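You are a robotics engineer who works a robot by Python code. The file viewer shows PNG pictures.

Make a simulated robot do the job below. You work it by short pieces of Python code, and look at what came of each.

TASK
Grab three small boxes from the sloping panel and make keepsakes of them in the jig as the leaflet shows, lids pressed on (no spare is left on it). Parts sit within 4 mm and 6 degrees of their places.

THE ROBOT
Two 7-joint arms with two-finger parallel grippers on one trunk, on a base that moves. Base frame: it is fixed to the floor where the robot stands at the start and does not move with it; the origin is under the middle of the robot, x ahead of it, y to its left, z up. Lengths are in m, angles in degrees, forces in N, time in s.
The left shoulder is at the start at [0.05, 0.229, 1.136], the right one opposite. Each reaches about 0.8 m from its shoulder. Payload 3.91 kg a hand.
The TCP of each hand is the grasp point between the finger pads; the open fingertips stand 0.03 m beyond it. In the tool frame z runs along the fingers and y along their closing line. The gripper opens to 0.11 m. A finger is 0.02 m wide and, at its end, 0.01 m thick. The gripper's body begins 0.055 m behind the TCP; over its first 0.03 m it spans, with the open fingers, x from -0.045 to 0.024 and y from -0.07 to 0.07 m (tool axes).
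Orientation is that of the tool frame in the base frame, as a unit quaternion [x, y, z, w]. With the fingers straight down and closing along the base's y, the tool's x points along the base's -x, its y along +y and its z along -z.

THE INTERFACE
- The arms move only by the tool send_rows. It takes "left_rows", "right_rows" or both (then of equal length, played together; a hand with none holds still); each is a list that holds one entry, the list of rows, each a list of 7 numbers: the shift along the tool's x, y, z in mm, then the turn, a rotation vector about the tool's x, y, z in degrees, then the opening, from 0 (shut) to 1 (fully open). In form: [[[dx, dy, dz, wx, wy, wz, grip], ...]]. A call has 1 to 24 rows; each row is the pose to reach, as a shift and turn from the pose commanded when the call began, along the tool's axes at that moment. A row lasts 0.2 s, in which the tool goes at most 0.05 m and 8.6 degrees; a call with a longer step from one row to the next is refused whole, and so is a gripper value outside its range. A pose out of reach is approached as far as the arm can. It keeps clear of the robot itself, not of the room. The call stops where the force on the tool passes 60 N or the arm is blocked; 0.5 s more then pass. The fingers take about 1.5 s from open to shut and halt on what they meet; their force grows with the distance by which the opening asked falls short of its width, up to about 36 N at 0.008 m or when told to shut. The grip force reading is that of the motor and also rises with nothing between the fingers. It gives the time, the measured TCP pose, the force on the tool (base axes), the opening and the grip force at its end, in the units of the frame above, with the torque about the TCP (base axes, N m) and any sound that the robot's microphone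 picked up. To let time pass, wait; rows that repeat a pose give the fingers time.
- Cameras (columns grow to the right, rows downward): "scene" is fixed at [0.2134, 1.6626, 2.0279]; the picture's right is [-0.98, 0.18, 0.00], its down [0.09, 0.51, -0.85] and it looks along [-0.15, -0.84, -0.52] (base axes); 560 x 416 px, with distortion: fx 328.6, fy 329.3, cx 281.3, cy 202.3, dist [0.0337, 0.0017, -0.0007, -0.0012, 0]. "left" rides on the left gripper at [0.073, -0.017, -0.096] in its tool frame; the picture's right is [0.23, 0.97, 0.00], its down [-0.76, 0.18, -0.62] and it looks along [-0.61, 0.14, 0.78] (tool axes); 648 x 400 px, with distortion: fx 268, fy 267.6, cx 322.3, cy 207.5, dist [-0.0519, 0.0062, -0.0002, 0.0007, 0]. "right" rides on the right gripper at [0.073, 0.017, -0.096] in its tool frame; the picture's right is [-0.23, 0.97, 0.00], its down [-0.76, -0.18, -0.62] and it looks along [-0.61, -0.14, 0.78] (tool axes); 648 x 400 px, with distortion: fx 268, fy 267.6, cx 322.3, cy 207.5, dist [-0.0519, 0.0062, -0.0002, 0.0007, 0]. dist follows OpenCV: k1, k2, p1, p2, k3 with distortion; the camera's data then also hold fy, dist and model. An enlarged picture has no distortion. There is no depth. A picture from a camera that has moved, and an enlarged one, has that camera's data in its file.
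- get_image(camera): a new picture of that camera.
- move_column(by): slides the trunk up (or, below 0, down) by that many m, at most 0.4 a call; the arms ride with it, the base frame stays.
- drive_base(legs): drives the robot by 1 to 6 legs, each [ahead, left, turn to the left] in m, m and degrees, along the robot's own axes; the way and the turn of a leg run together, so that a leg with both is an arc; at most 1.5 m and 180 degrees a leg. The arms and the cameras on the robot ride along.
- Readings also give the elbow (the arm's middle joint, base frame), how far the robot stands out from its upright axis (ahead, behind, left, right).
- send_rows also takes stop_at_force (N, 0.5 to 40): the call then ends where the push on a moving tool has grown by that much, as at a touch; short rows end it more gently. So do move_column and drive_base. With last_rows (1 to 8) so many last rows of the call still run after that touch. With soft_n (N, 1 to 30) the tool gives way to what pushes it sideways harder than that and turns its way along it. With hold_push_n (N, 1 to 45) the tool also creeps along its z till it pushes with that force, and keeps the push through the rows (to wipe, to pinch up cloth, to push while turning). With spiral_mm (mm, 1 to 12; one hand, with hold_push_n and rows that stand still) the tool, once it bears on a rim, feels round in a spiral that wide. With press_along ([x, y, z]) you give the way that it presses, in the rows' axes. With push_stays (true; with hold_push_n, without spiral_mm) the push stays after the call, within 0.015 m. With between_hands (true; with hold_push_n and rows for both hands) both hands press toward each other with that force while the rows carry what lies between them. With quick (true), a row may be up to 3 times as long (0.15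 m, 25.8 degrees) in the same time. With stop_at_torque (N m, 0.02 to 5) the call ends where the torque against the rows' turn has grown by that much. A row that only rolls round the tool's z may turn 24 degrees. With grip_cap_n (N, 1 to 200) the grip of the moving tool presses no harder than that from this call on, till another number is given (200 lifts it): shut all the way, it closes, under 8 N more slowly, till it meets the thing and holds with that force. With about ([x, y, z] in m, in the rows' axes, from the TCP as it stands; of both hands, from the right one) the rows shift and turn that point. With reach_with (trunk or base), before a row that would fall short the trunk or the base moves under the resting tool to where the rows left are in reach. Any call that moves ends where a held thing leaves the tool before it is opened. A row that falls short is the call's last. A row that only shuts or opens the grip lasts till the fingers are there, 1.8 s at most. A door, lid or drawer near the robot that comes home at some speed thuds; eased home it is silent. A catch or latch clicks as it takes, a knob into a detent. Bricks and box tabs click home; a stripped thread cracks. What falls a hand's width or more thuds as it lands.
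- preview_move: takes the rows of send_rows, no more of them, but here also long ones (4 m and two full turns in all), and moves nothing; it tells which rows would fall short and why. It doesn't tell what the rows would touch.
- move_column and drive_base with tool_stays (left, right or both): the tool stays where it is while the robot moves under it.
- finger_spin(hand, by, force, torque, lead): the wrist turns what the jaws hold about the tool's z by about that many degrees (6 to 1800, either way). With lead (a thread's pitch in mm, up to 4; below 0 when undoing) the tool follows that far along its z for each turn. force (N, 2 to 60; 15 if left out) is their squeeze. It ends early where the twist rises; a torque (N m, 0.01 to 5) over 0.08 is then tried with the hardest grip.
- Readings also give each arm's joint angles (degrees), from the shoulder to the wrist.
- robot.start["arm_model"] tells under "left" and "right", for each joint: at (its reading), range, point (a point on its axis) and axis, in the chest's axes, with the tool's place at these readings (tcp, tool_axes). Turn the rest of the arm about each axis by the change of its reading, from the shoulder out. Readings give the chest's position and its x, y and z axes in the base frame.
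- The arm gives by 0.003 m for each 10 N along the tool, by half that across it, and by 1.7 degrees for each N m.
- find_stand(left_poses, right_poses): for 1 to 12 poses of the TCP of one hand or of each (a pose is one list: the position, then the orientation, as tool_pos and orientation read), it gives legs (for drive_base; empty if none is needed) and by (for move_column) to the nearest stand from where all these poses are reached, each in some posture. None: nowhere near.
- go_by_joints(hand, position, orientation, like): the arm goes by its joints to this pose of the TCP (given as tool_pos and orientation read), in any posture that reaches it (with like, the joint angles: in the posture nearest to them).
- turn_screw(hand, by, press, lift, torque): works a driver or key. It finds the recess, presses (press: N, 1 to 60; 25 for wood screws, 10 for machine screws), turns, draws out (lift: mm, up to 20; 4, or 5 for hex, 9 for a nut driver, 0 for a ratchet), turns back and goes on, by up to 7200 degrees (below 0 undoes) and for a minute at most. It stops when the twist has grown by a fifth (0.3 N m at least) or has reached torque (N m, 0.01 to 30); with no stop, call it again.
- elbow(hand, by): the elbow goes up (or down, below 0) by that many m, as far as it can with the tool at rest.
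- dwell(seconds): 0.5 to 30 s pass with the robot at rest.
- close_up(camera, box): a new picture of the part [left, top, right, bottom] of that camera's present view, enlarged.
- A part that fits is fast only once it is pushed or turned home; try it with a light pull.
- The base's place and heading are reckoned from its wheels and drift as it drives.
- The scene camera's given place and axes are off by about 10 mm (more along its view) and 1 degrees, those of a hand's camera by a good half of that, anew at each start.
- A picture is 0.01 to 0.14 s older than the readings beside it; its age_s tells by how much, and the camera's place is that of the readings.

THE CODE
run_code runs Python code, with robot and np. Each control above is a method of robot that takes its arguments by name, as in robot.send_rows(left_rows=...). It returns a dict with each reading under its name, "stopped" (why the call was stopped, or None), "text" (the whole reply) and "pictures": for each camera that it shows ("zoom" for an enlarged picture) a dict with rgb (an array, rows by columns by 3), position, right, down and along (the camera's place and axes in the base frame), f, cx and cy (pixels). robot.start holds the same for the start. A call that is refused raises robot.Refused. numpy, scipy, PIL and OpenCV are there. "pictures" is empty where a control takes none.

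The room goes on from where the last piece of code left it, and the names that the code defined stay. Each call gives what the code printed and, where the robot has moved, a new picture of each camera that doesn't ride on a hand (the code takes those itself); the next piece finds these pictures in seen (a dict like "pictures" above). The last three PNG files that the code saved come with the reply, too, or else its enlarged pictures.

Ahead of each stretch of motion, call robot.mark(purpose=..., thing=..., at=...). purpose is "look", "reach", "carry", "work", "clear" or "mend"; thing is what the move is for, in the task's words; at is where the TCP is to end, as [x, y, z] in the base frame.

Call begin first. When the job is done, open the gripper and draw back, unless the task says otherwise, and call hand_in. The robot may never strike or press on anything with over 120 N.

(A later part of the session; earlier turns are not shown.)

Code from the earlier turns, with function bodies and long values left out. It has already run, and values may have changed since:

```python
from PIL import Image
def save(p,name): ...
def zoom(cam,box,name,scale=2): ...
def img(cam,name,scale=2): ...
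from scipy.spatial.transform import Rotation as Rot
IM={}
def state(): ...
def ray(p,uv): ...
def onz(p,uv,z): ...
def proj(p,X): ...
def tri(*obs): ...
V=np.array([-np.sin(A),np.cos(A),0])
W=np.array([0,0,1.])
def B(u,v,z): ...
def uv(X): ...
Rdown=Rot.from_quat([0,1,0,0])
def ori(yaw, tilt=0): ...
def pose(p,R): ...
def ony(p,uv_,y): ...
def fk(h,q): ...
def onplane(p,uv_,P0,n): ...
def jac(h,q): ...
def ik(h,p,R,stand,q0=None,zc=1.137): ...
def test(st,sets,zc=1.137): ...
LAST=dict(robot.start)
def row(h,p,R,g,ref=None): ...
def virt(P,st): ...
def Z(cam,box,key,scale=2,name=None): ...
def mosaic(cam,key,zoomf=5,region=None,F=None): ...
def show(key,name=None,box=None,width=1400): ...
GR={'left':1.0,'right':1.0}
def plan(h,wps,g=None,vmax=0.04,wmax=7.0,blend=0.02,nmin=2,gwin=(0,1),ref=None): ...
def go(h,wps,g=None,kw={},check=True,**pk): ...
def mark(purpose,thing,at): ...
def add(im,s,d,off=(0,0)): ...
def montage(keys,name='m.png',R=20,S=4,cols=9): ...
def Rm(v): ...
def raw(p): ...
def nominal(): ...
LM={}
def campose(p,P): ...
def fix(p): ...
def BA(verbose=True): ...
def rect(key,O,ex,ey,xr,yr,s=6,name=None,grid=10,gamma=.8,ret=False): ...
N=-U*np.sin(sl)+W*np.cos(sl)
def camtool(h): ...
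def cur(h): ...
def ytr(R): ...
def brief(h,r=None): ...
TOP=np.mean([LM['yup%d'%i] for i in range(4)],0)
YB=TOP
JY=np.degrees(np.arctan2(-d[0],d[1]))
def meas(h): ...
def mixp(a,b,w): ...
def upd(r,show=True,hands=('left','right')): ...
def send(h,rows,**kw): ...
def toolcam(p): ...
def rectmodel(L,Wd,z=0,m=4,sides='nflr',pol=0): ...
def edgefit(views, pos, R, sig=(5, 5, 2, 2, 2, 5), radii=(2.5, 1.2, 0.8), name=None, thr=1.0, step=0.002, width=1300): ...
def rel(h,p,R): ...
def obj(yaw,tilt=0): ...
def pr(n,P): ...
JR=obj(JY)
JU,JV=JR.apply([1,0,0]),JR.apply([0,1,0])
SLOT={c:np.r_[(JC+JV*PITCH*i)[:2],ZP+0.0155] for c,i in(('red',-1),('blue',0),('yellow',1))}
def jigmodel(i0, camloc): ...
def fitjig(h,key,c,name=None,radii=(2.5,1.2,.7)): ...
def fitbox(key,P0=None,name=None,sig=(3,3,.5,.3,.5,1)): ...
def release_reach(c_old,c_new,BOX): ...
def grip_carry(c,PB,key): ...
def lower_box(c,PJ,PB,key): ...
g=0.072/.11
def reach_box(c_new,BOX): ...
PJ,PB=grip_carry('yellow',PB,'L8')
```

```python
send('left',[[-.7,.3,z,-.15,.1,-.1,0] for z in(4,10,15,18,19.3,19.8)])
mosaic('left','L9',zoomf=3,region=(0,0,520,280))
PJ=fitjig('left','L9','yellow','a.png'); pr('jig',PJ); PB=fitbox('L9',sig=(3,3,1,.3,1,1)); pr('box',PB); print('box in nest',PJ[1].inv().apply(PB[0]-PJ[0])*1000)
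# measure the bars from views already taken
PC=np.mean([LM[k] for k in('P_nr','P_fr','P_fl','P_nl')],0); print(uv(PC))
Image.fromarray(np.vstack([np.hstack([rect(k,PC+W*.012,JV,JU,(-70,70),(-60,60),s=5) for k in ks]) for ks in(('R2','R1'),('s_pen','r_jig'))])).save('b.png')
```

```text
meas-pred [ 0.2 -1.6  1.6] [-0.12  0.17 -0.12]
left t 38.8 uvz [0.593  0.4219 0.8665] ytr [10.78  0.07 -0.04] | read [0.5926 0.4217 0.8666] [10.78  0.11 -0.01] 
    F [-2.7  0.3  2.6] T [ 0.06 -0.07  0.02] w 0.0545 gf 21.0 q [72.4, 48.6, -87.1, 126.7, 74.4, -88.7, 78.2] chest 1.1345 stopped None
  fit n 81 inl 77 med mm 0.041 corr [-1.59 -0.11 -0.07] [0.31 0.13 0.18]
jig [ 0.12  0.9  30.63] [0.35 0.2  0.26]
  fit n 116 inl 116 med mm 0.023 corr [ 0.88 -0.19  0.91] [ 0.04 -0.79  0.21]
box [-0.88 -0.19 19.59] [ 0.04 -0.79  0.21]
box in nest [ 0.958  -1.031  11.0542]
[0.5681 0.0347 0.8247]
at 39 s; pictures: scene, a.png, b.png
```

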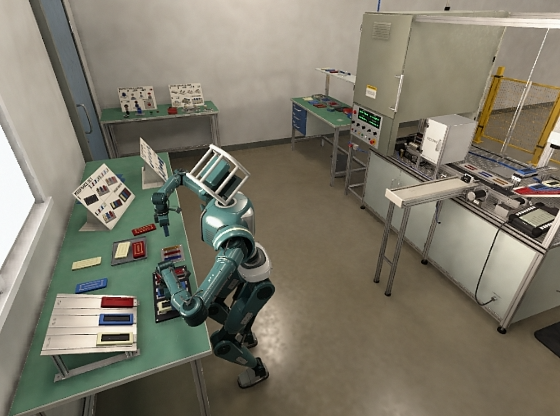

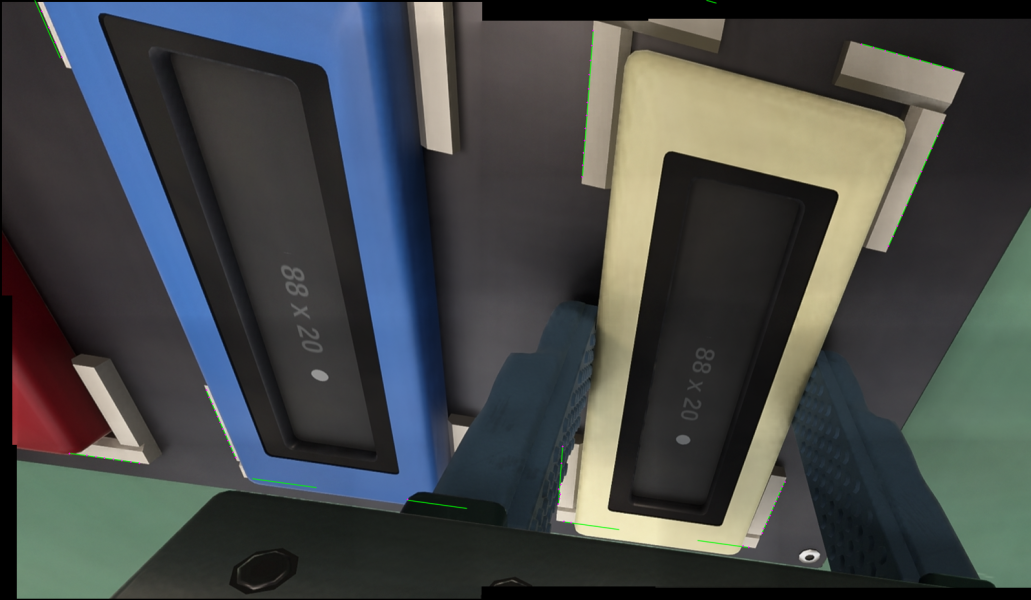

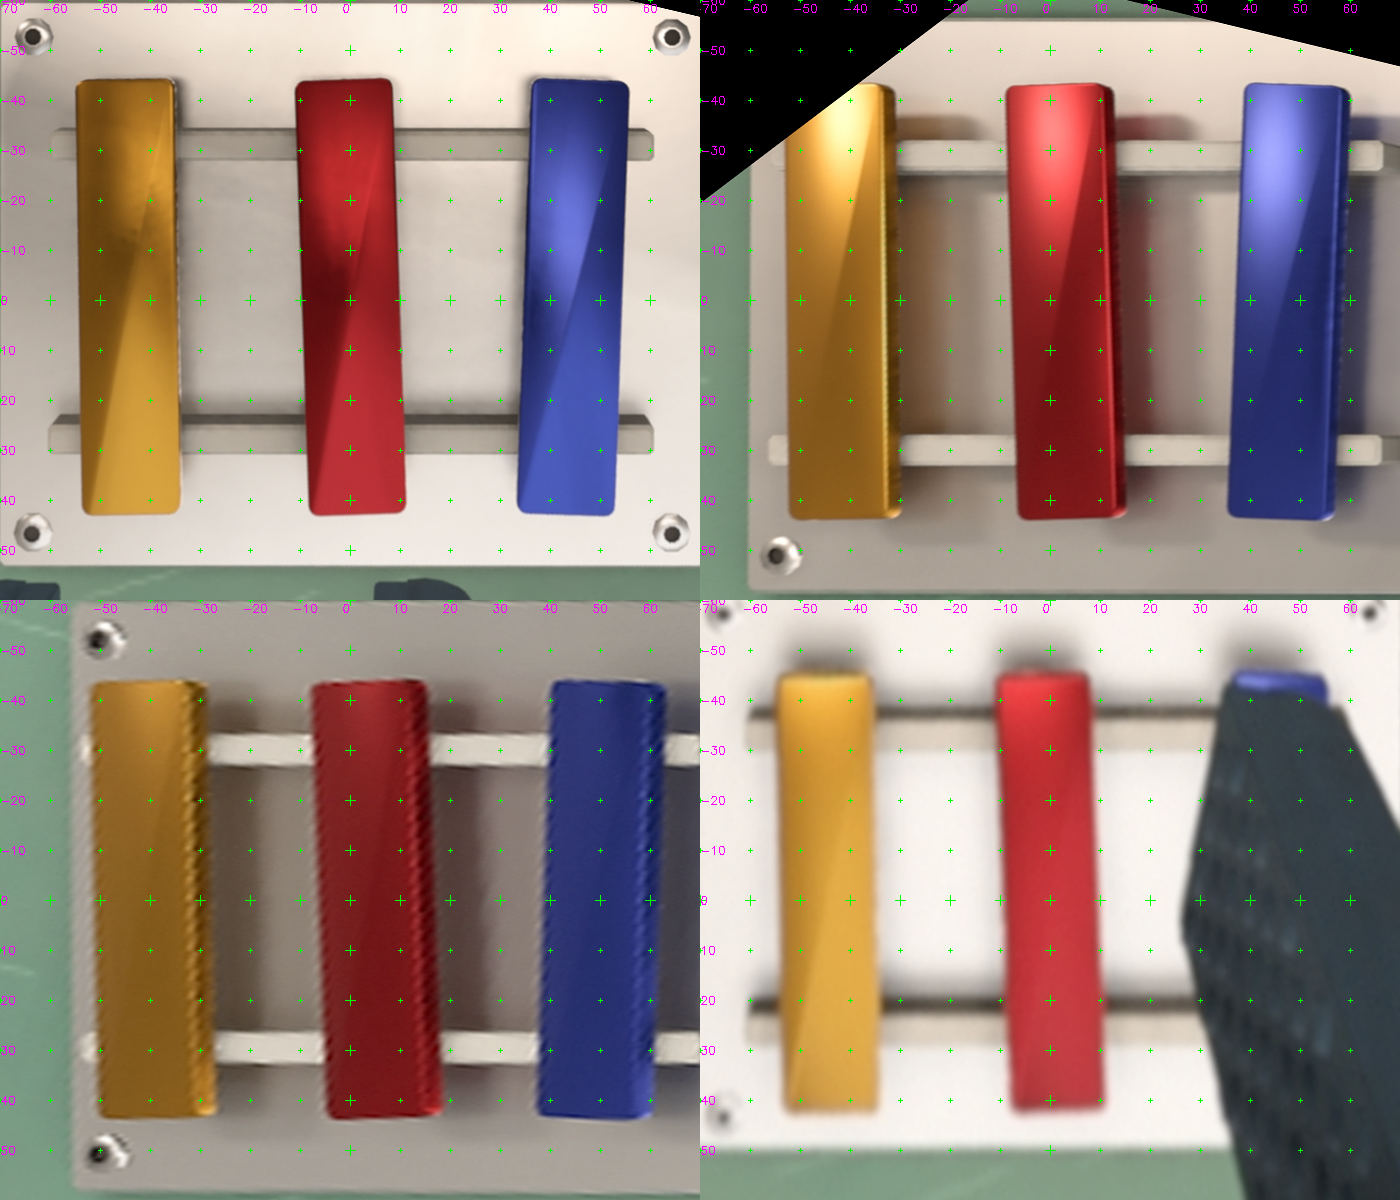

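```python
g=0.072/.11
send('left',[[1.5,.8,.2,0,0,0,0],[1.5,.8,.3,0,0,0,0],[1.5,.8,.3,0,0,0,g]])
mosaic('left','L10',zoomf=3,region=(0,0,520,280))
PJ=fitjig('left','L10','yellow','a.png'); pr('jig',PJ); PB=fitbox('L10',(np.array([0,0,.019]),Rdown.inv()),sig=(3,3,2,1,1,1)); pr('box',PB); print('box in nest',PJ[1].inv().apply(PB[0]-PJ[0])*1000)
print('pocket depth',[(TOP-LM[k])@N for k in('dot_yup','dot_bup','dot_ylo')])
Image.fromarray(np.vstack([np.hstack([rect(k,PC+W*.0092,JV,JU,(-70,70),(-60,60),s=5) for k in ks]) for ks in(('R2','R1'),('s_pen','L3'))])).save('b.png')
```

```text
meas-pred [ 2.1 -0.4 -0.4] [ 0.02 -0.02  0.04]
left t 39.6 uvz [0.5936 0.4223 0.8658] ytr [10.8   0.05 -0.01] | read [0.5932 0.423  0.8656] [10.78 -0.    0.  ] 
    F [-0.5 -0.4  0.4] T [-0.   -0.01 -0.02] w 0.0724 gf 0.0 q [72.2, 48.8, -87.2, 126.9, 74.2, -88.5, 78.2] chest 1.1344 stopped None
  fit n 87 inl 80 med mm 0.051 corr [-0.17 -0.63  0.98] [0.38 0.01 0.2 ]
jig [-0.73 -0.07 28.83] [0.39 0.06 0.26]
  fit n 116 inl 116 med mm 0.023 corr [ 1.25 -0.76  0.  ] [0.19 0.18 0.23]
box [-1.25 -0.76 19.  ] [0.19 0.18 0.23]
box in nest [ 0.5029 -0.6186  9.8421]
pocket depth [np.float64(0.0040338620602354295), np.float64(0.004276610674344421), np.float64(0.004156922621279896)]
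at 40 s; pictures: scene, a.png, b.png
```

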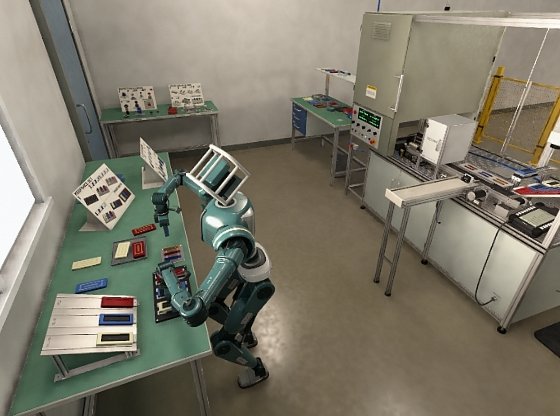

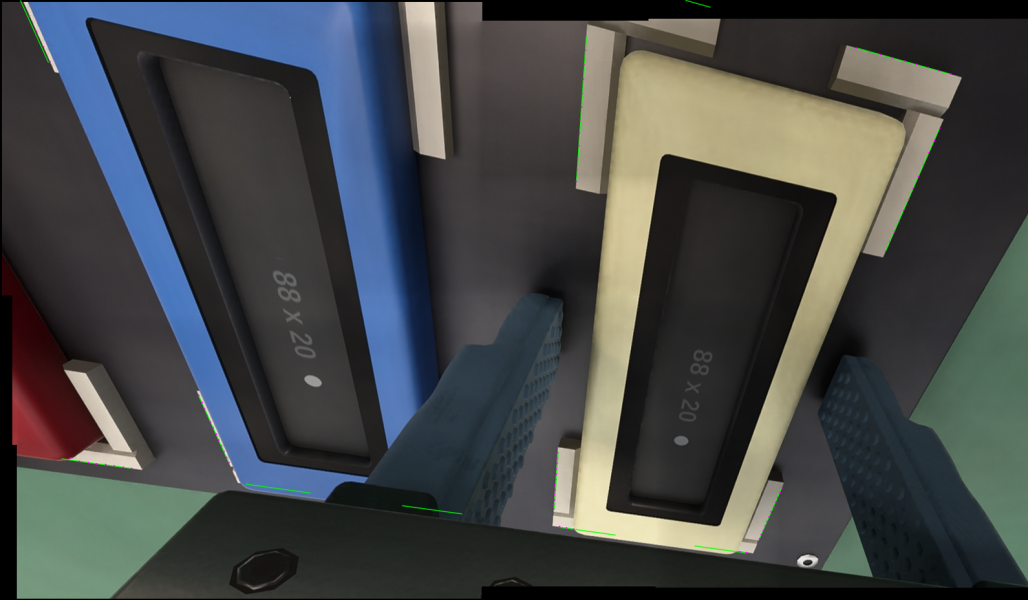

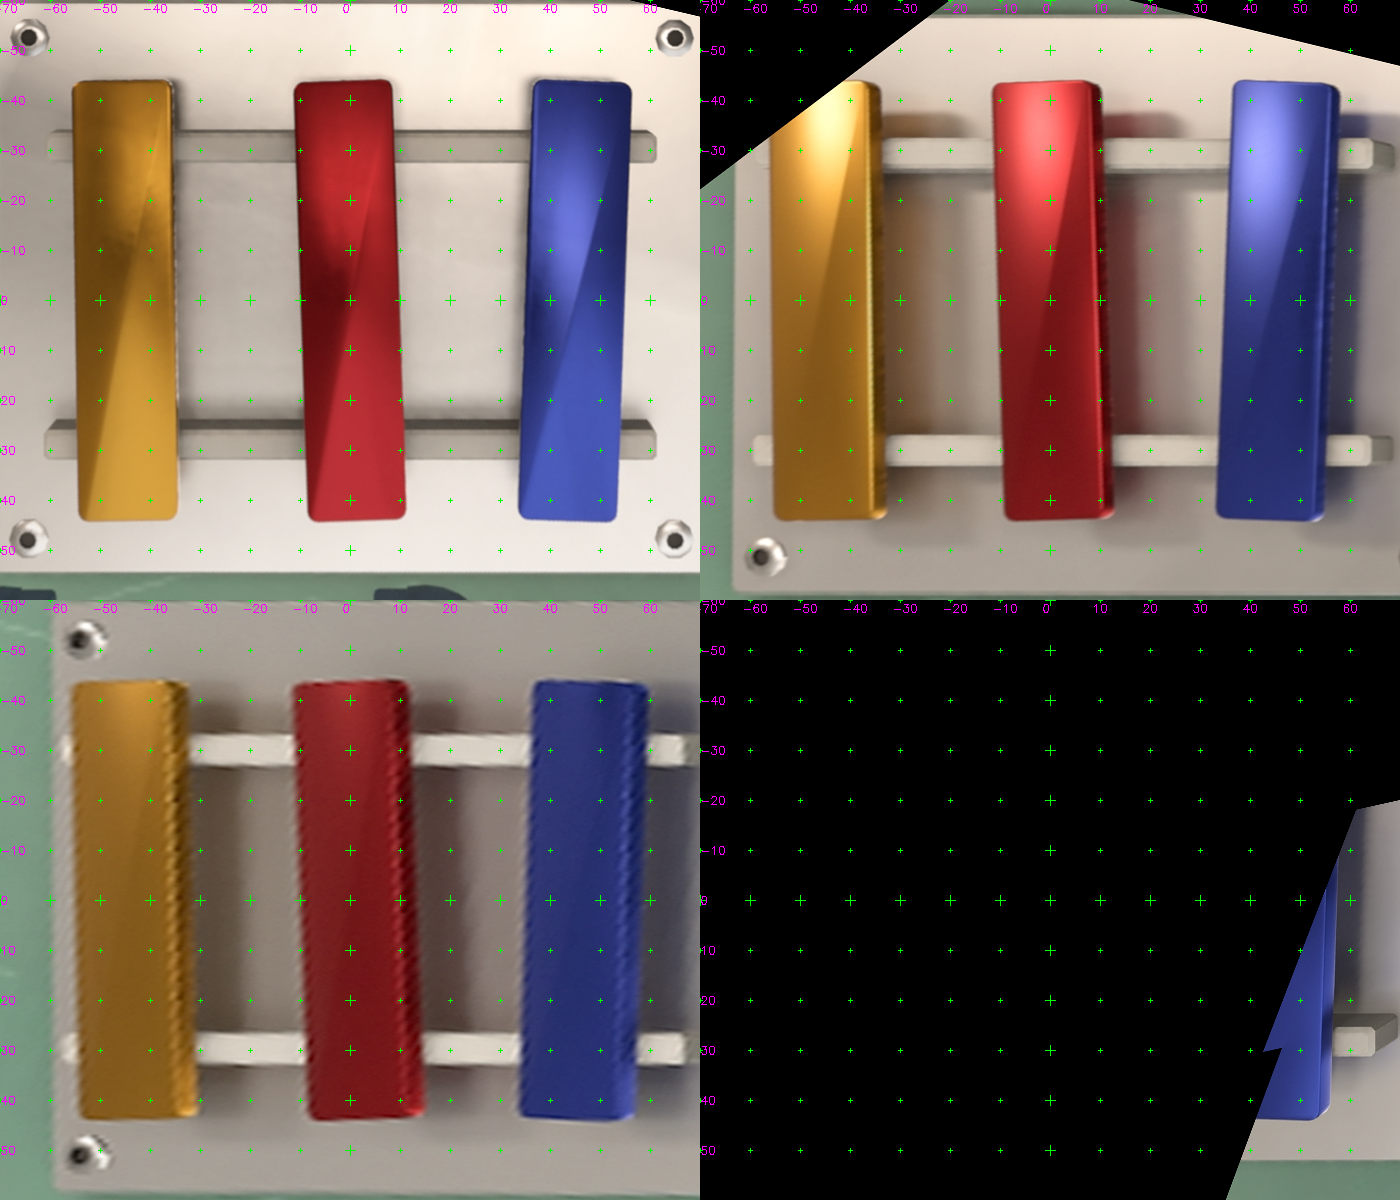

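```python
p0,R0=cur('left'); rest=B(.55,.62,1.0)
mark('clear','yellow small box',rest)
go('left',[(p0+W*.07,R0),(rest,ori(JY))],blend=.04)
mosaic('left','L11',zoomf=4,region=(0,0,260,200)); show('L11',width=1100)
BARM=rectmodel(88,20,m=3)
BAR={}
for c,v,yw in(('yellow',-45,.8),('red',0,1.8),('blue',45,-2)):
    BAR[c]=edgefit([(IM['R2'],BARM)],PC+W*.0090+JV*v/1000,obj(JY+yw),sig=(2,2,.2,.05,.05,2),radii=(1.5,.8),thr=4); print(c,uv(BAR[c][0]),ytr(BAR[c][1]*Rdown))
def fitbar(key,P0,name=None,sig=(3,3,1.5,.2,.3,1),radii=(2,1,.7)):
    return edgefit([(toolcam(IM[key]),BARM)],*P0,sig=sig,name=name,radii=radii,thr=3)
upd(LAST,False)
c='red'; tgt=BAR[c][0]+W*.0345
mark('reach','red bar',BAR[c][0]+W*.0265)
go('right',[(tgt+W*.04,BAR[c][1]*Rdown),(tgt,BAR[c][1]*Rdown)],vmax=.03)
mosaic('right','R3',zoomf=3,region=(140,20,500,280))
P=rel('right',*BAR[c]); pr('pred',P); PB=fitbar('R3',P,'a.png'); pr('bar',PB)
```

```text
meas-pred [-2.5  1.1 -1.1] [-0.05  0.08 -0.08]
left t 41.8 uvz [0.5475 0.6211 0.9989] ytr [10.81  0.08 -0.08] | read [0.5473 0.6222 0.9998] [10.78  0.1  -0.12] 
    F [0.8 0.  0.1] T [ 0.03  0.   -0.01] w 0.0724 gf 0.1 q [84.0, 92.1, -71.6, 132.9, 98.7, -98.8, 41.6] chest 1.1342 stopped None
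  fit n 96 inl 81 med mm 0.048 corr [-0.04 -0.18  0.03] [ 0.   -0.    0.11]
yellow [ 0.568  -0.0105  0.8338] [11.7647  0.0034  0.0008]
  fit n 96 inl 96 med mm 0.077 corr [ 0.07 -0.09 -0.  ] [ 0.  -0.   0.1]
red [0.5682 0.0346 0.8337] [12.7622  0.0032  0.0007]
  fit n 96 inl 95 med mm 0.036 corr [ 0.1  -0.12  0.05] [ 0.   -0.    0.03]
blue [0.5683 0.0796 0.8338] [8.8846 0.0028 0.    ]
meas-pred [1.2 0.4 1. ] [-0.24 -0.23 -0.02]
right t 43.4 uvz [0.5688 0.0348 0.8687] ytr [12.64 -0.11 -0.01] | read [0.5695 0.0347 0.8694] [12.52 -0.23  0.02] 
    F [-0.8 -0.4 -1.1] T [ 0.    0.02 -0.02] w 0.0305 gf 0.1 q [81.0, 64.4, -97.2, 133.1, -103.3, 81.6, -112.0] chest 1.1343 stopped None
pred [ 0.55 -0.16 35.02] [ 0.01 -0.11  0.12]
  fit n 96 inl 94 med mm 0.096 corr [-0.55  0.63 -0.37] [ 0.03 -0.2   0.14]
bar [ 1.1   0.47 35.39] [ 0.04 -0.32  0.26]
at 43 s; pictures: scene, L11.png, a.png
```

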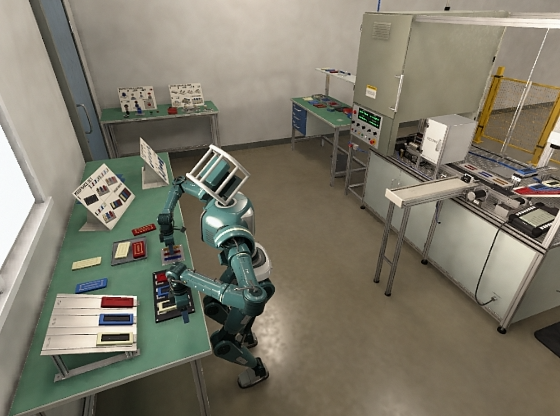

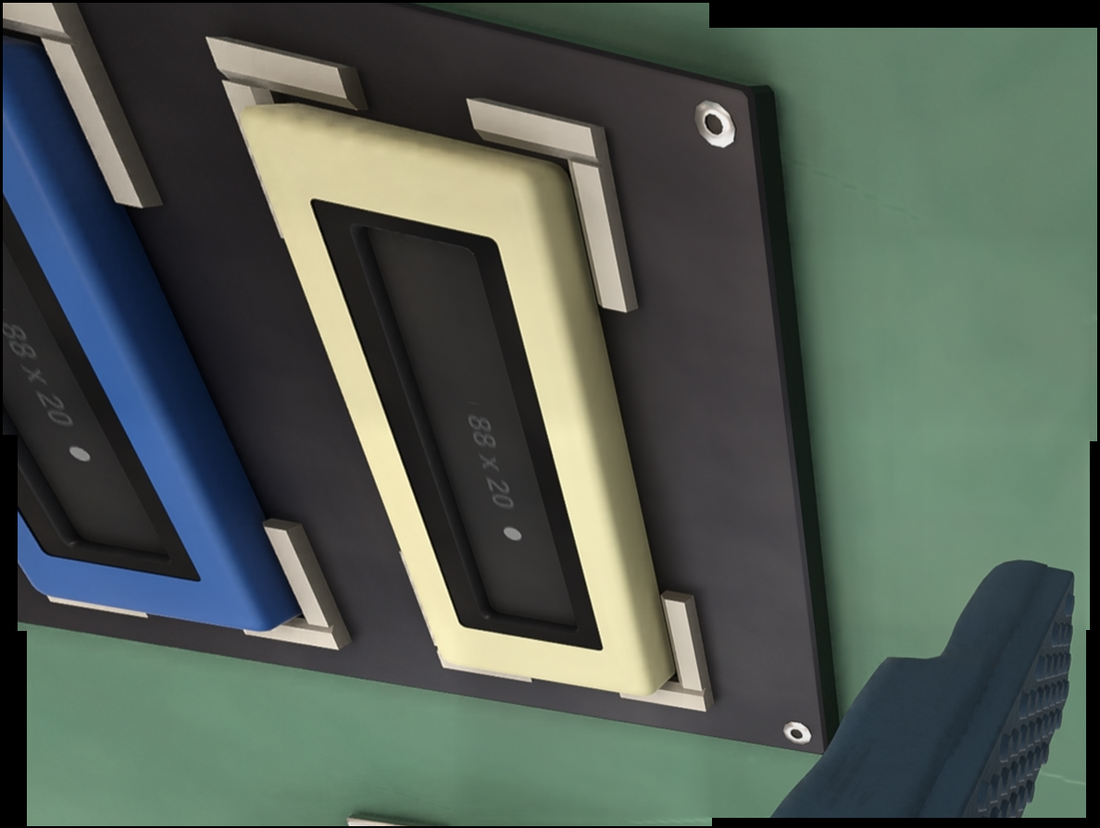

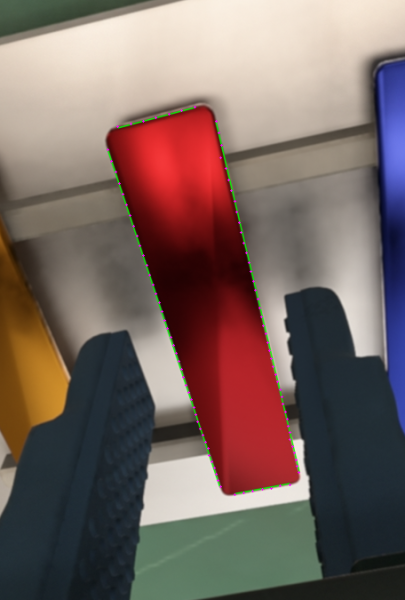

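```python
def pinch(PB,key):
    d=PB[0]*1000; wz=-float((Rdown*PB[1]).as_rotvec(degrees=True)[2])+.1; dz=float(d[2]-26.3); g=GR['right']
    f=lambda t,g:[float(d[0]),float(d[1]),dz*t,0,0,wz,g]
    send('right',[f(.5,g),f(.9,g),f(1,g),f(1,0)],grip_cap_n=14)
    mosaic('right',key,zoomf=3,region=(200,40,460,280))
    PB=fitbar(key,(np.array([0,0,.0263]),Rdown.inv()),'a.png',sig=(3,3,1.5,1,1,1)); pr('bar',PB); return PB
PB=pinch(PB,'R4')
```

```text
meas-pred [-0.6  0.3 -0. ] [0.26 0.02 0.13]
right t 45.6 uvz [0.5674 0.0354 0.8596] ytr [12.93 -0.1   0.06] | read [0.5671 0.0352 0.8592] [12.97 -0.1   0.13] 
    F [-0.3  0.5  0.2] T [ 0.02 -0.01  0.04] w 0.0193 gf 12.4 q [80.9, 64.1, -99.4, 132.8, -104.9, 80.0, -112.1] chest 1.1347 stopped None
  fit n 70 inl 67 med mm 0.049 corr [ 0.24 -0.22  0.15] [ 0.14 -0.83 -0.04]
bar [-0.24 -0.22 26.15] [ 0.14 -0.83 -0.04]
at 46 s; pictures: scene, a.png
```

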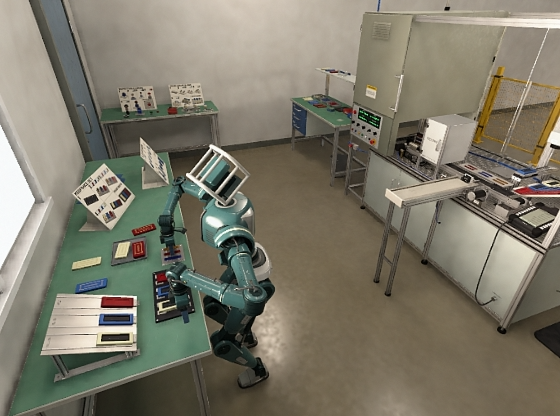

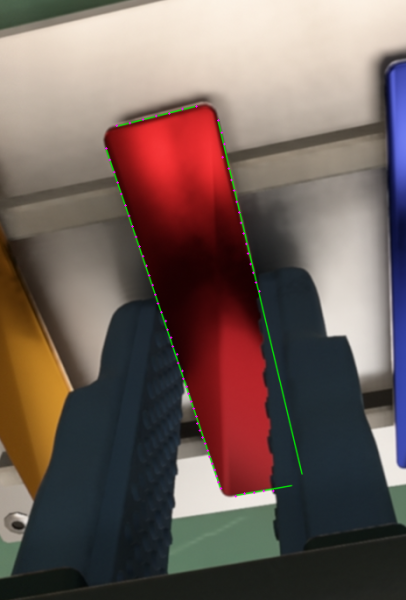

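```python
for c in SLOT: SLOT[c][2]=0.8466
def carry_bar(c,nm,key):
    p0,R0=cur('right'); tgt=SLOT[c]+W*.0305
    mark('carry',nm+' bar',tgt)
    go('right',[(np.r_[p0[:2],.915],R0),(np.r_[tgt[:2],.92],ori(JY)),(tgt+W*.009,ori(JY))],blend=.03,vmax=.035)
    mosaic('right',key,zoomf=4,region=(160,0,500,280))
    PB=fitbar(key,(np.array([0,0,.0263]),Rdown.inv()),'a.png',sig=(3,3,1.5,1,2,1)); pr('bar',PB)
    P=rel('right',SLOT[c],JR); pr('pred',P); PX=fitbox(key,P,'b.png',sig=(3,3,1.5,.2,.3,1)); pr('box',PX); return PB,PX
PB,PX=carry_bar('red','red','R5')
```

```text
meas-pred [-2.3  0.3 -2.1] [ 0.26  0.1  -0.02]
right t 48.1 uvz [0.5917 0.2267 0.884 ] ytr [11.12  0.1  -0.02] | read [0.5907 0.2254 0.8847] [11.14  0.11 -0.01] 
    F [-0.6 -0.2  0. ] T [-0.01 -0.01 -0.01] w 0.0193 gf 13.3 q [84.0, 23.9, -95.6, 116.9, -98.7, 85.3, -86.8] chest 1.1326 stopped None
  fit n 66 inl 56 med mm 0.089 corr [ 0.51 -0.12  0.23] [-0.06 -0.64 -0.24]
bar [-0.51 -0.12 26.07] [-0.06 -0.64 -0.24]
pred [-2.23 -0.28 37.42] [ 0.02  0.1  -0.26]
  fit n 70 inl 60 med mm 0.024 corr [0.82 1.28 1.17] [-0.01 -0.07  0.13]
box [-3.06  1.   36.25] [ 0.01  0.03 -0.13]
at 48 s; pictures: scene, a.png, b.png
```

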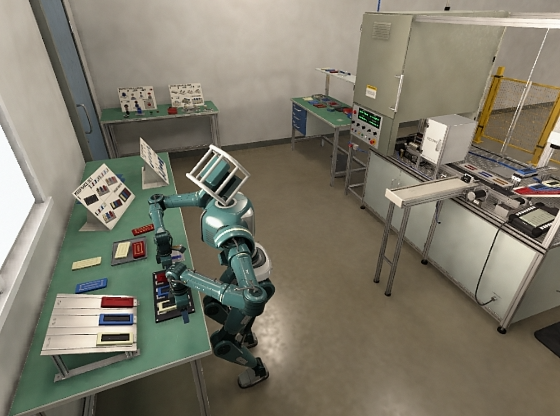

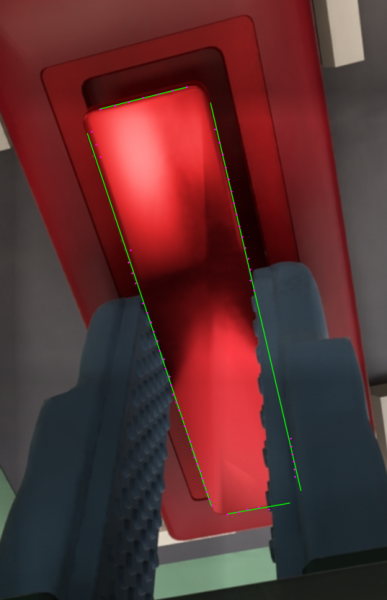

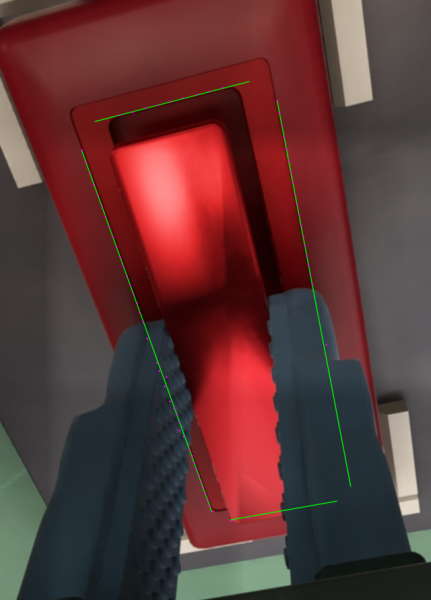

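```python
BOXM=rectmodel(98.7,35.7)+rectmodel(91.8,24,sides='nl')
def fitbox2(key,P,name=None,sig=(3,3,1.5,.2,.3,1)):
    return edgefit([(toolcam(IM[key]),BOXM)],*P,sig=sig,name=name,radii=(1.6,1,.7))
PJ=fitjig('right','R5','red','a.png'); pr('jig',PJ)
PX=fitbox2('R5',(np.array([0,.001,.0365]),PX[1]),'b.png'); pr('box',PX)
```

```text
fit n 77 inl 63 med mm 0.043 corr [-1.63  1.1   1.32] [0.1  0.16 0.12]
jig [-0.59  0.83 46.75] [ 0.12  0.26 -0.14]
  fit n 109 inl 94 med mm 0.069 corr [-0.15  0.    0.14] [-0.01  0.06 -0.03]
box [ 0.15  1.   36.36] [ 0.    0.1  -0.16]
at 48 s; pictures: a.png, b.png
```

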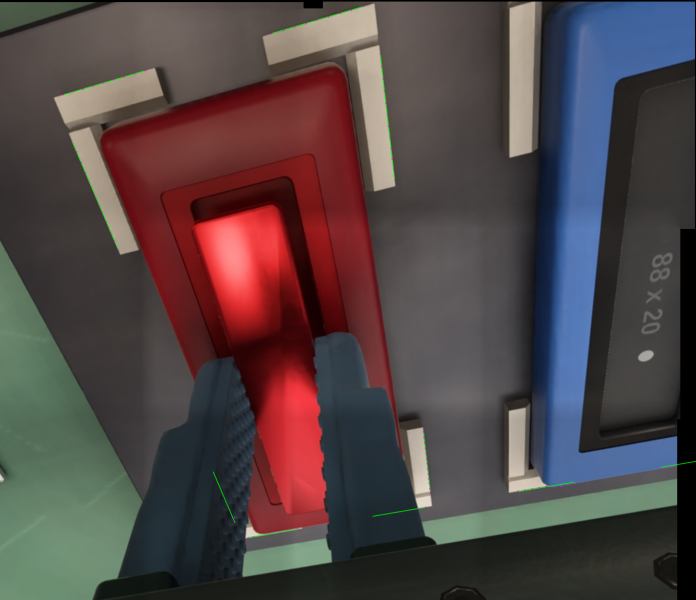

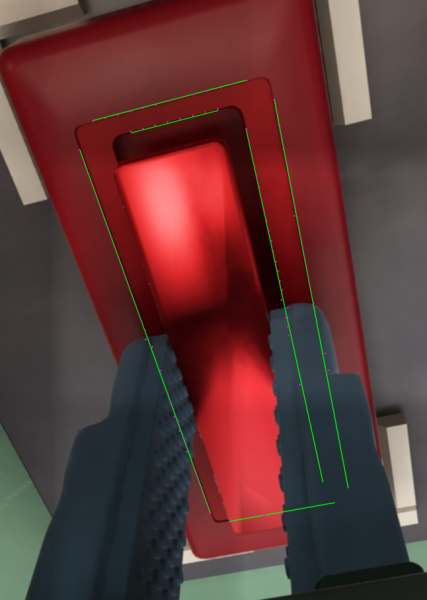

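```python
def lower_bar(PB,PX,key):
    d=(PX[0]-PB[0])*1000; dz=float(PX[0][2]*1000-30.7); wz=float((PX[1]*PB[1].inv()).as_rotvec(degrees=True)[2])
    send('right',[[float(d[0]),float(d[1]),dz*t,0,0,wz,0] for t in(.45,.85,1)])
    mosaic('right',key,zoomf=4,region=(200,30,460,280))
    PB=fitbar(key,PB,sig=(3,3,.5,1,2,1),radii=(1,.7)); pr('bar',PB)
    PX=fitbox2(key,(np.r_[PB[0][:2],.0307],Rdown.inv()),'b.png'); pr('box',PX); return PB,PX
PB,PX=lower_bar(PB,PX,'R6')
```

```text
meas-pred [ 1.6 -0.7  0.5] [-0.11  0.02  0.01]
right t 48.9 uvz [0.5919 0.2275 0.8786] ytr [11.14  0.11 -0.01] | read [0.5929 0.2269 0.8788] [11.14  0.11 -0.01] 
    F [-0.5 -0.1  0.2] T [0.   0.01 0.04] w 0.0193 gf 12.3 q [83.5, 23.8, -96.0, 116.6, -99.3, 85.0, -86.9] chest 1.1326 stopped None
  fit n 63 inl 58 med mm 0.088 corr [-0.03  0.01 -0.  ] [-0.11  0.16 -0.07]
bar [-0.48 -0.12 26.07] [-0.17 -0.48 -0.31]
  fit n 113 inl 87 med mm 0.06 corr [-0.79  0.69 -0.77] [ 0.   -0.02 -0.09]
box [ 0.31  0.58 31.47] [ 0.   -0.02 -0.09]
at 49 s; pictures: scene, b.png
```

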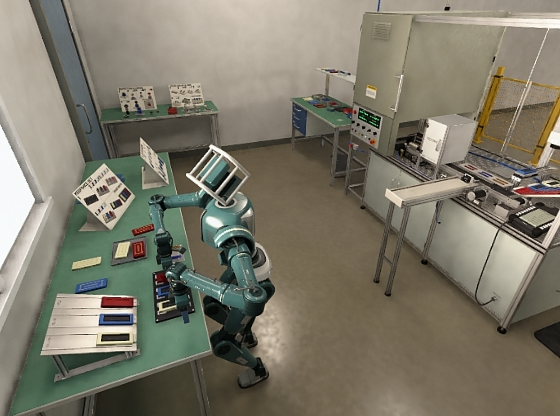

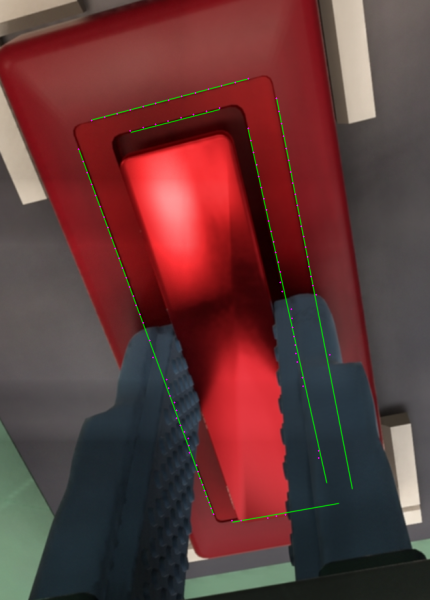

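```python
def drop_bar(PB,PX,key):
    d=(PX[0]-PB[0])*1000; sh=[float(d[0]*.9),float(d[1]*.9),float(PX[0][2]*1000-30.5),0,0,0]
    send('right',[sh+[0],sh+[0],sh+[.031/.11]])
    mosaic('right',key,zoomf=4,region=(200,30,460,280))
    PX=fitbox2(key,(np.r_[PB[0][:2],.0307],Rdown.inv())); pr('box',PX)
    PB=fitbar(key,(PX[0]+[0,0,.0012],PX[1]),'a.png',sig=(2,2,1,2,2,2),radii=(1.5,1,.7)); pr('bar',PB); print('bar in box',PX[1].inv().apply(PB[0]-PX[0])*1000)
    show(key,'b.png',width=1000)
drop_bar(PB,PX,'R7')
```

```text
meas-pred [ 0.3 -0.5  1.2] [-0.05  0.03  0.02]
right t 49.8 uvz [0.5913 0.2279 0.8783] ytr [11.12  0.13 -0.01] | read [0.5914 0.2271 0.8796] [11.14  0.11 -0.01] 
    F [-0.4  0.7 -0.4] T [ 0.01 -0.   -0.01] w 0.0313 gf 0.0 q [83.4, 23.7, -96.1, 116.7, -99.4, 84.9, -86.7] chest 1.1326 stopped None
   >> left_mean force: [-0.17, -0.1, 0.12]
   >> right_mean force: [-0.23, 0.4, -0.31]
  fit n 127 inl 122 med mm 0.107 corr [ 0.27  0.35 -0.64] [-0.02 -0.1  -0.1 ]
box [-0.76  0.24 31.34] [-0.02 -0.1  -0.1 ]
  fit n 95 inl 92 med mm 0.039 corr [-0.31 -0.47 -1.23] [ 0.86 -0.11  0.01]
bar [-0.45 -0.24 33.77] [ 0.83 -0.21 -0.09]
bar in box [-0.312  -0.4723 -2.4292]
at 50 s; pictures: scene, a.png, b.png
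```

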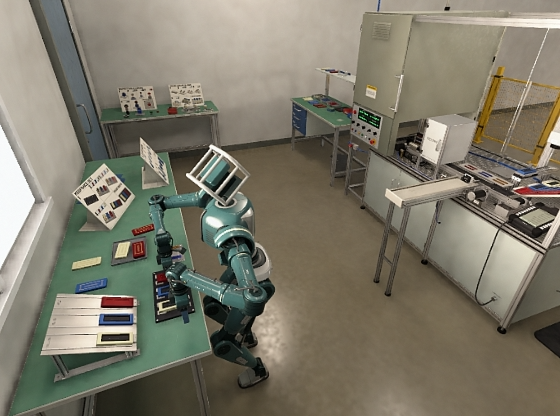

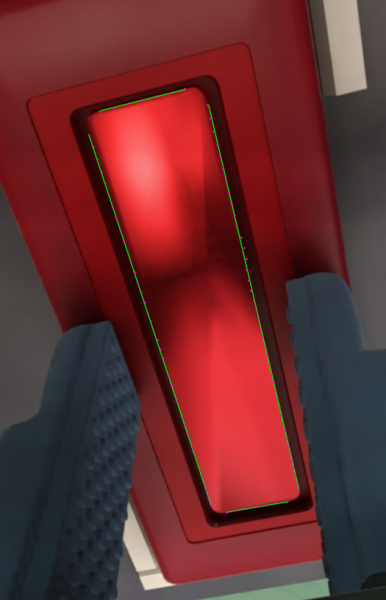

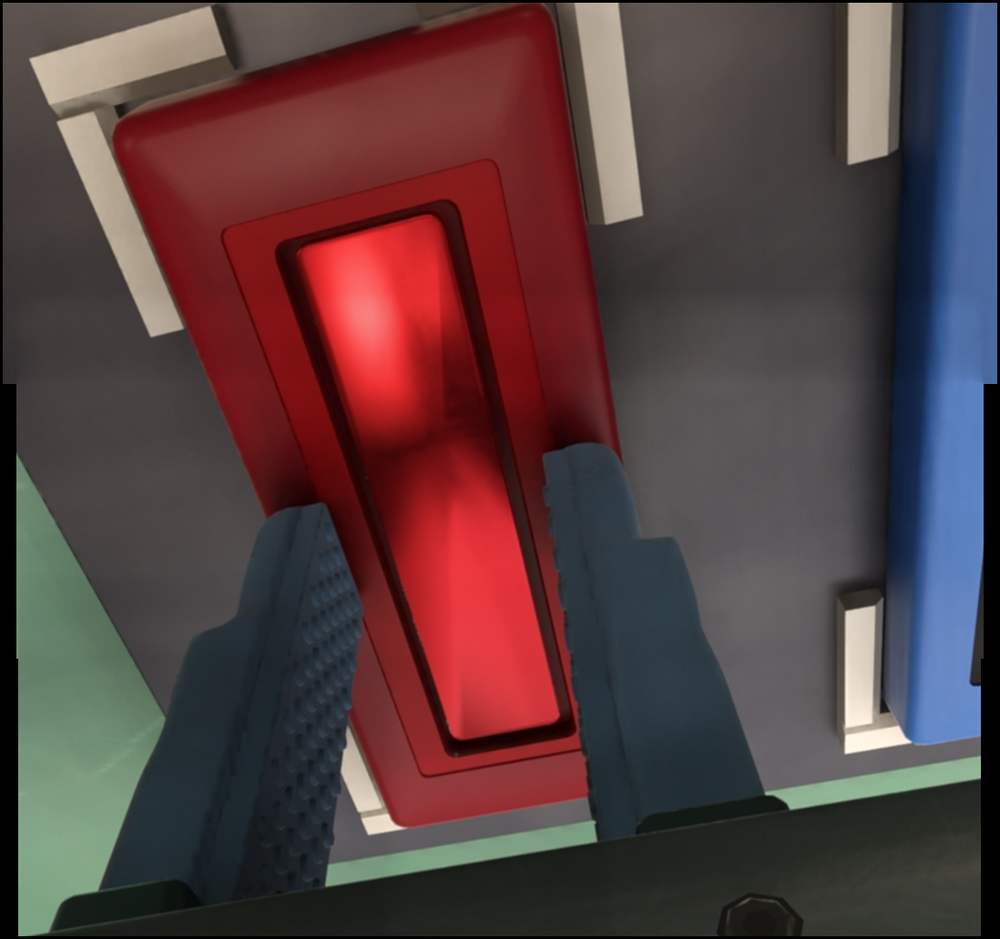

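```python
def reach_bar(c,nm,key):
    p0,R0=cur('right'); tgt=BAR[c][0]+W*.035; R1=BAR[c][1]*Rdown
    mark('reach',nm+' bar',BAR[c][0]+W*.0263)
    go('right',[(np.r_[p0[:2],.915],R0),(np.r_[tgt[:2],.91],R1),(tgt,R1)],blend=.03,vmax=.04)
    mosaic('right',key,zoomf=3,region=(200,20,460,280))
    P=rel('right',*BAR[c]); pr('pred',P); PB=fitbar(key,P,'c.png',radii=(3,1.5,.7)); pr('bar',PB); return PB
PB=reach_bar('blue','blue','R8')
assert np.abs(PB[0][:2]).max()<.005
PB=pinch(PB,'R9')
assert .018<LAST['right_grip_width']<.021
def carry_bar(c,nm,key,PB):
    p0,R0=cur('right'); tgt=SLOT[c]+W*.0305
    mark('carry',nm+' bar',tgt)
    go('right',[(np.r_[p0[:2],.918],R0),(np.r_[tgt[:2],.92],ori(JY)),(tgt+W*.008,ori(JY))],blend=.03,vmax=.04)
    mosaic('right',key,zoomf=4,region=(160,0,500,280))
    PB=fitbar(key,PB,'a.png',sig=(1,1,.5,1,2,1),radii=(1,.7)); pr('bar',PB)
    PJ=fitjig('right',key,c); pr('jig',PJ)
    PX=fitbox2(key,(PJ[0]-[0,0,.0101],PJ[1]),'b.png'); pr('box',PX); return PB,PX
PB,PX=carry_bar('blue','blue','R10',PB)
```

```text
meas-pred [-0.3  1.8 -0.6] [-0.13 -0.14  0.17]
right t 51.8 uvz [0.5682 0.0804 0.8685] ytr [ 8.82 -0.07  0.09] | read [0.5686 0.0811 0.8679] [ 8.83 -0.11  0.12] 
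    F [-0.5 -0.3 -0.2] T [0.03 0.03 0.02] w 0.0313 gf 0.0 q [82.0, 54.7, -98.4, 132.6, -103.4, 82.1, -99.0] chest 1.1326 stopped None
pred [-0.23 -0.92 34.69] [-0.09 -0.07  0.07]
  fit n 95 inl 93 med mm 0.087 corr [-0.08 -0.22  0.14] [ 0.03 -0.2  -0.07]
bar [-0.15 -1.14 34.55] [-0.06 -0.28 -0.01]
meas-pred [ 1.1 -1.   1. ] [ 0.07 -0.11 -0.24]
right t 53.4 uvz [0.5688 0.0788 0.8607] ytr [ 8.75 -0.12 -0.03] | read [0.569  0.0779 0.8615] [ 8.83 -0.24 -0.1 ] 
    F [ 0.3  0.7 -0.4] T [-0.02  0.    0.  ] w 0.0192 gf 12.5 q [81.2, 54.6, -99.0, 131.8, -104.5, 81.7, -99.4] chest 1.1326 stopped None
  fit n 69 inl 65 med mm 0.039 corr [-1.98 -0.14 -0.7 ] [ 0.19 -0.6   0.11]
bar [ 1.98 -0.14 27.  ] [ 0.19 -0.6   0.11]
meas-pred [2.5 1.1 2.1] [-0.12  0.16  0.01]
right t 55.9 uvz [0.5967 0.3257 0.8872] ytr [10.74  0.16  0.01] | read [0.5969 0.3253 0.8877] [10.78  0.11 -0.01] 
    F [-0.3 -0.6  0.1] T [-0.03 -0.    0.03] w 0.0192 gf 13.0 q [84.1, 5.2, -94.7, 101.3, -96.9, 86.0, -83.6] chest 1.1336 stopped None
  fit n 65 inl 60 med mm 0.079 corr [0.22 0.02 0.2 ] [-0.2   0.24 -0.08]
bar [ 1.77 -0.12 26.8 ] [-0.01 -0.35  0.02]
  fit n 95 inl 94 med mm 0.036 corr [-0.61  1.04  0.9 ] [-0.1   0.07 -0.01]
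jig [ 3.22 -0.04 50.33] [-0.11  0.24  0.11]
  fit n 115 inl 85 med mm 0.041 corr [ 0.71  0.22 -0.5 ] [ 0.01 -0.08 -0.08]
box [ 2.51  0.18 40.73] [-0.1   0.16  0.04]
at 56 s; pictures: scene, c.png, a.png, b.png
```

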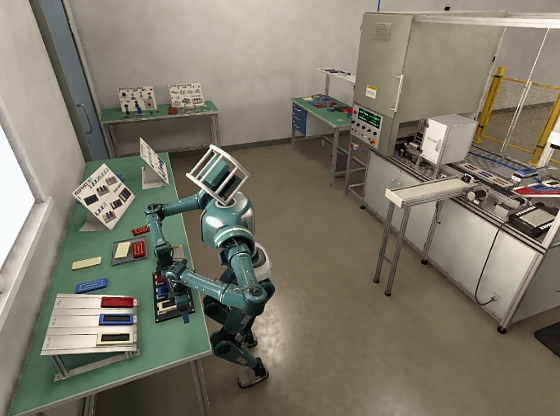

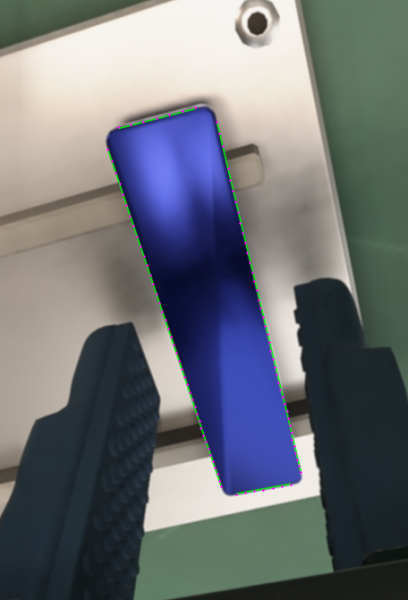

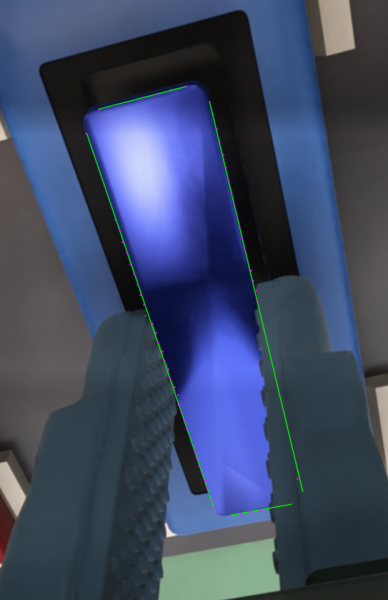

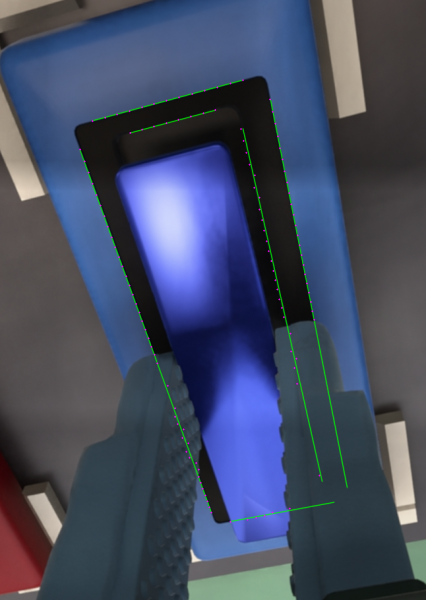

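```python
def drop_bar(PB,PX,key):
    d=(PX[0]-PB[0])*1000; sh=[float(d[0]*.9),float(d[1]*.9),float(PX[0][2]*1000-30.5),0,0,0]; print('residual',sh)
    assert max(abs(d[0]),abs(d[1]))<2
    if max(abs(d[0]),abs(d[1]))<.6 and sh[2]<1: send('right',[[0,0,0,0,0,0,.031/.11]])
    else: send('right',[sh+[0],sh+[0],sh+[.031/.11]])
    mosaic('right',key,zoomf=4,region=(200,30,460,280))
    PX=fitbox2(key,(np.r_[PB[0][:2],.0307],Rdown.inv())); pr('box',PX)
    PB=fitbar(key,(PX[0]+[0,0,.002],PX[1]),'a.png',sig=(2,2,1,2,2,2),radii=(1.5,1,.7)); pr('bar',PB); print('bar in box',PX[1].inv().apply(PB[0]-PX[0])*1000)
    show(key,'b.png',width=1000)
PB,PX=lower_bar(PB,PX,'R11'); drop_bar(PB,PX,'R12')
```

```text
meas-pred [-1.6 -0.4 -0.1] [ 0.04 -0.08 -0.01]
right t 56.8 uvz [0.5952 0.3258 0.8771] ytr [10.77  0.12  0.01] | read [0.5948 0.3251 0.8777] [10.78  0.11 -0.01] 
    F [ 0.3 -0.2  3.1] T [ 0.01  0.02 -0.02] w 0.019 gf 12.7 q [83.1, 5.0, -95.8, 101.2, -98.1, 85.1, -83.3] chest 1.1336 stopped None
  fit n 70 inl 65 med mm 0.033 corr [ 0.02 -0.05 -0.13] [ 0.09 -0.16  0.02]
bar [ 1.75 -0.17 26.93] [ 0.08 -0.52  0.04]
  fit n 112 inl 89 med mm 0.062 corr [ 1.55 -0.34  0.4 ] [0.   0.01 0.07]
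box [ 0.2 -0.5 30.3] [0.   0.01 0.07]
residual [-1.3932663685512081, -0.3039172499717995, -0.19910753955237936, 0, 0, 0]
meas-pred [-1.5  0.2  0.3] [-0.   -0.02  0.03]
right t 57.7 uvz [0.5959 0.3256 0.8774] ytr [10.77  0.11  0.02] | read [0.595  0.3249 0.8769] [10.78  0.11 -0.01] 
    F [-0.5  0.4 -0.1] T [-0.02 -0.01 -0.02] w 0.0311 gf 0.0 q [83.1, 5.3, -95.8, 101.3, -98.0, 85.1, -83.5] chest 1.1336 stopped None
   >> left_mean force: [-0.23, -0.33, -0.13]
   >> right_mean force: [0.01, -0.29, 0.04]
  fit n 136 inl 112 med mm 0.084 corr [0.68 0.7  0.66] [-0.04  0.11  0.2 ]
box [ 1.07  0.53 30.04] [-0.04  0.11  0.2 ]
  fit n 96 inl 96 med mm 0.026 corr [-0.97 -0.67 -0.64] [ 0.39 -0.47 -0.14]
bar [ 2.04 -0.15 32.68] [ 0.36 -0.36  0.06]
bar in box [-0.9679 -0.6737 -2.6366]
at 58 s; pictures: scene, a.png, b.png
```

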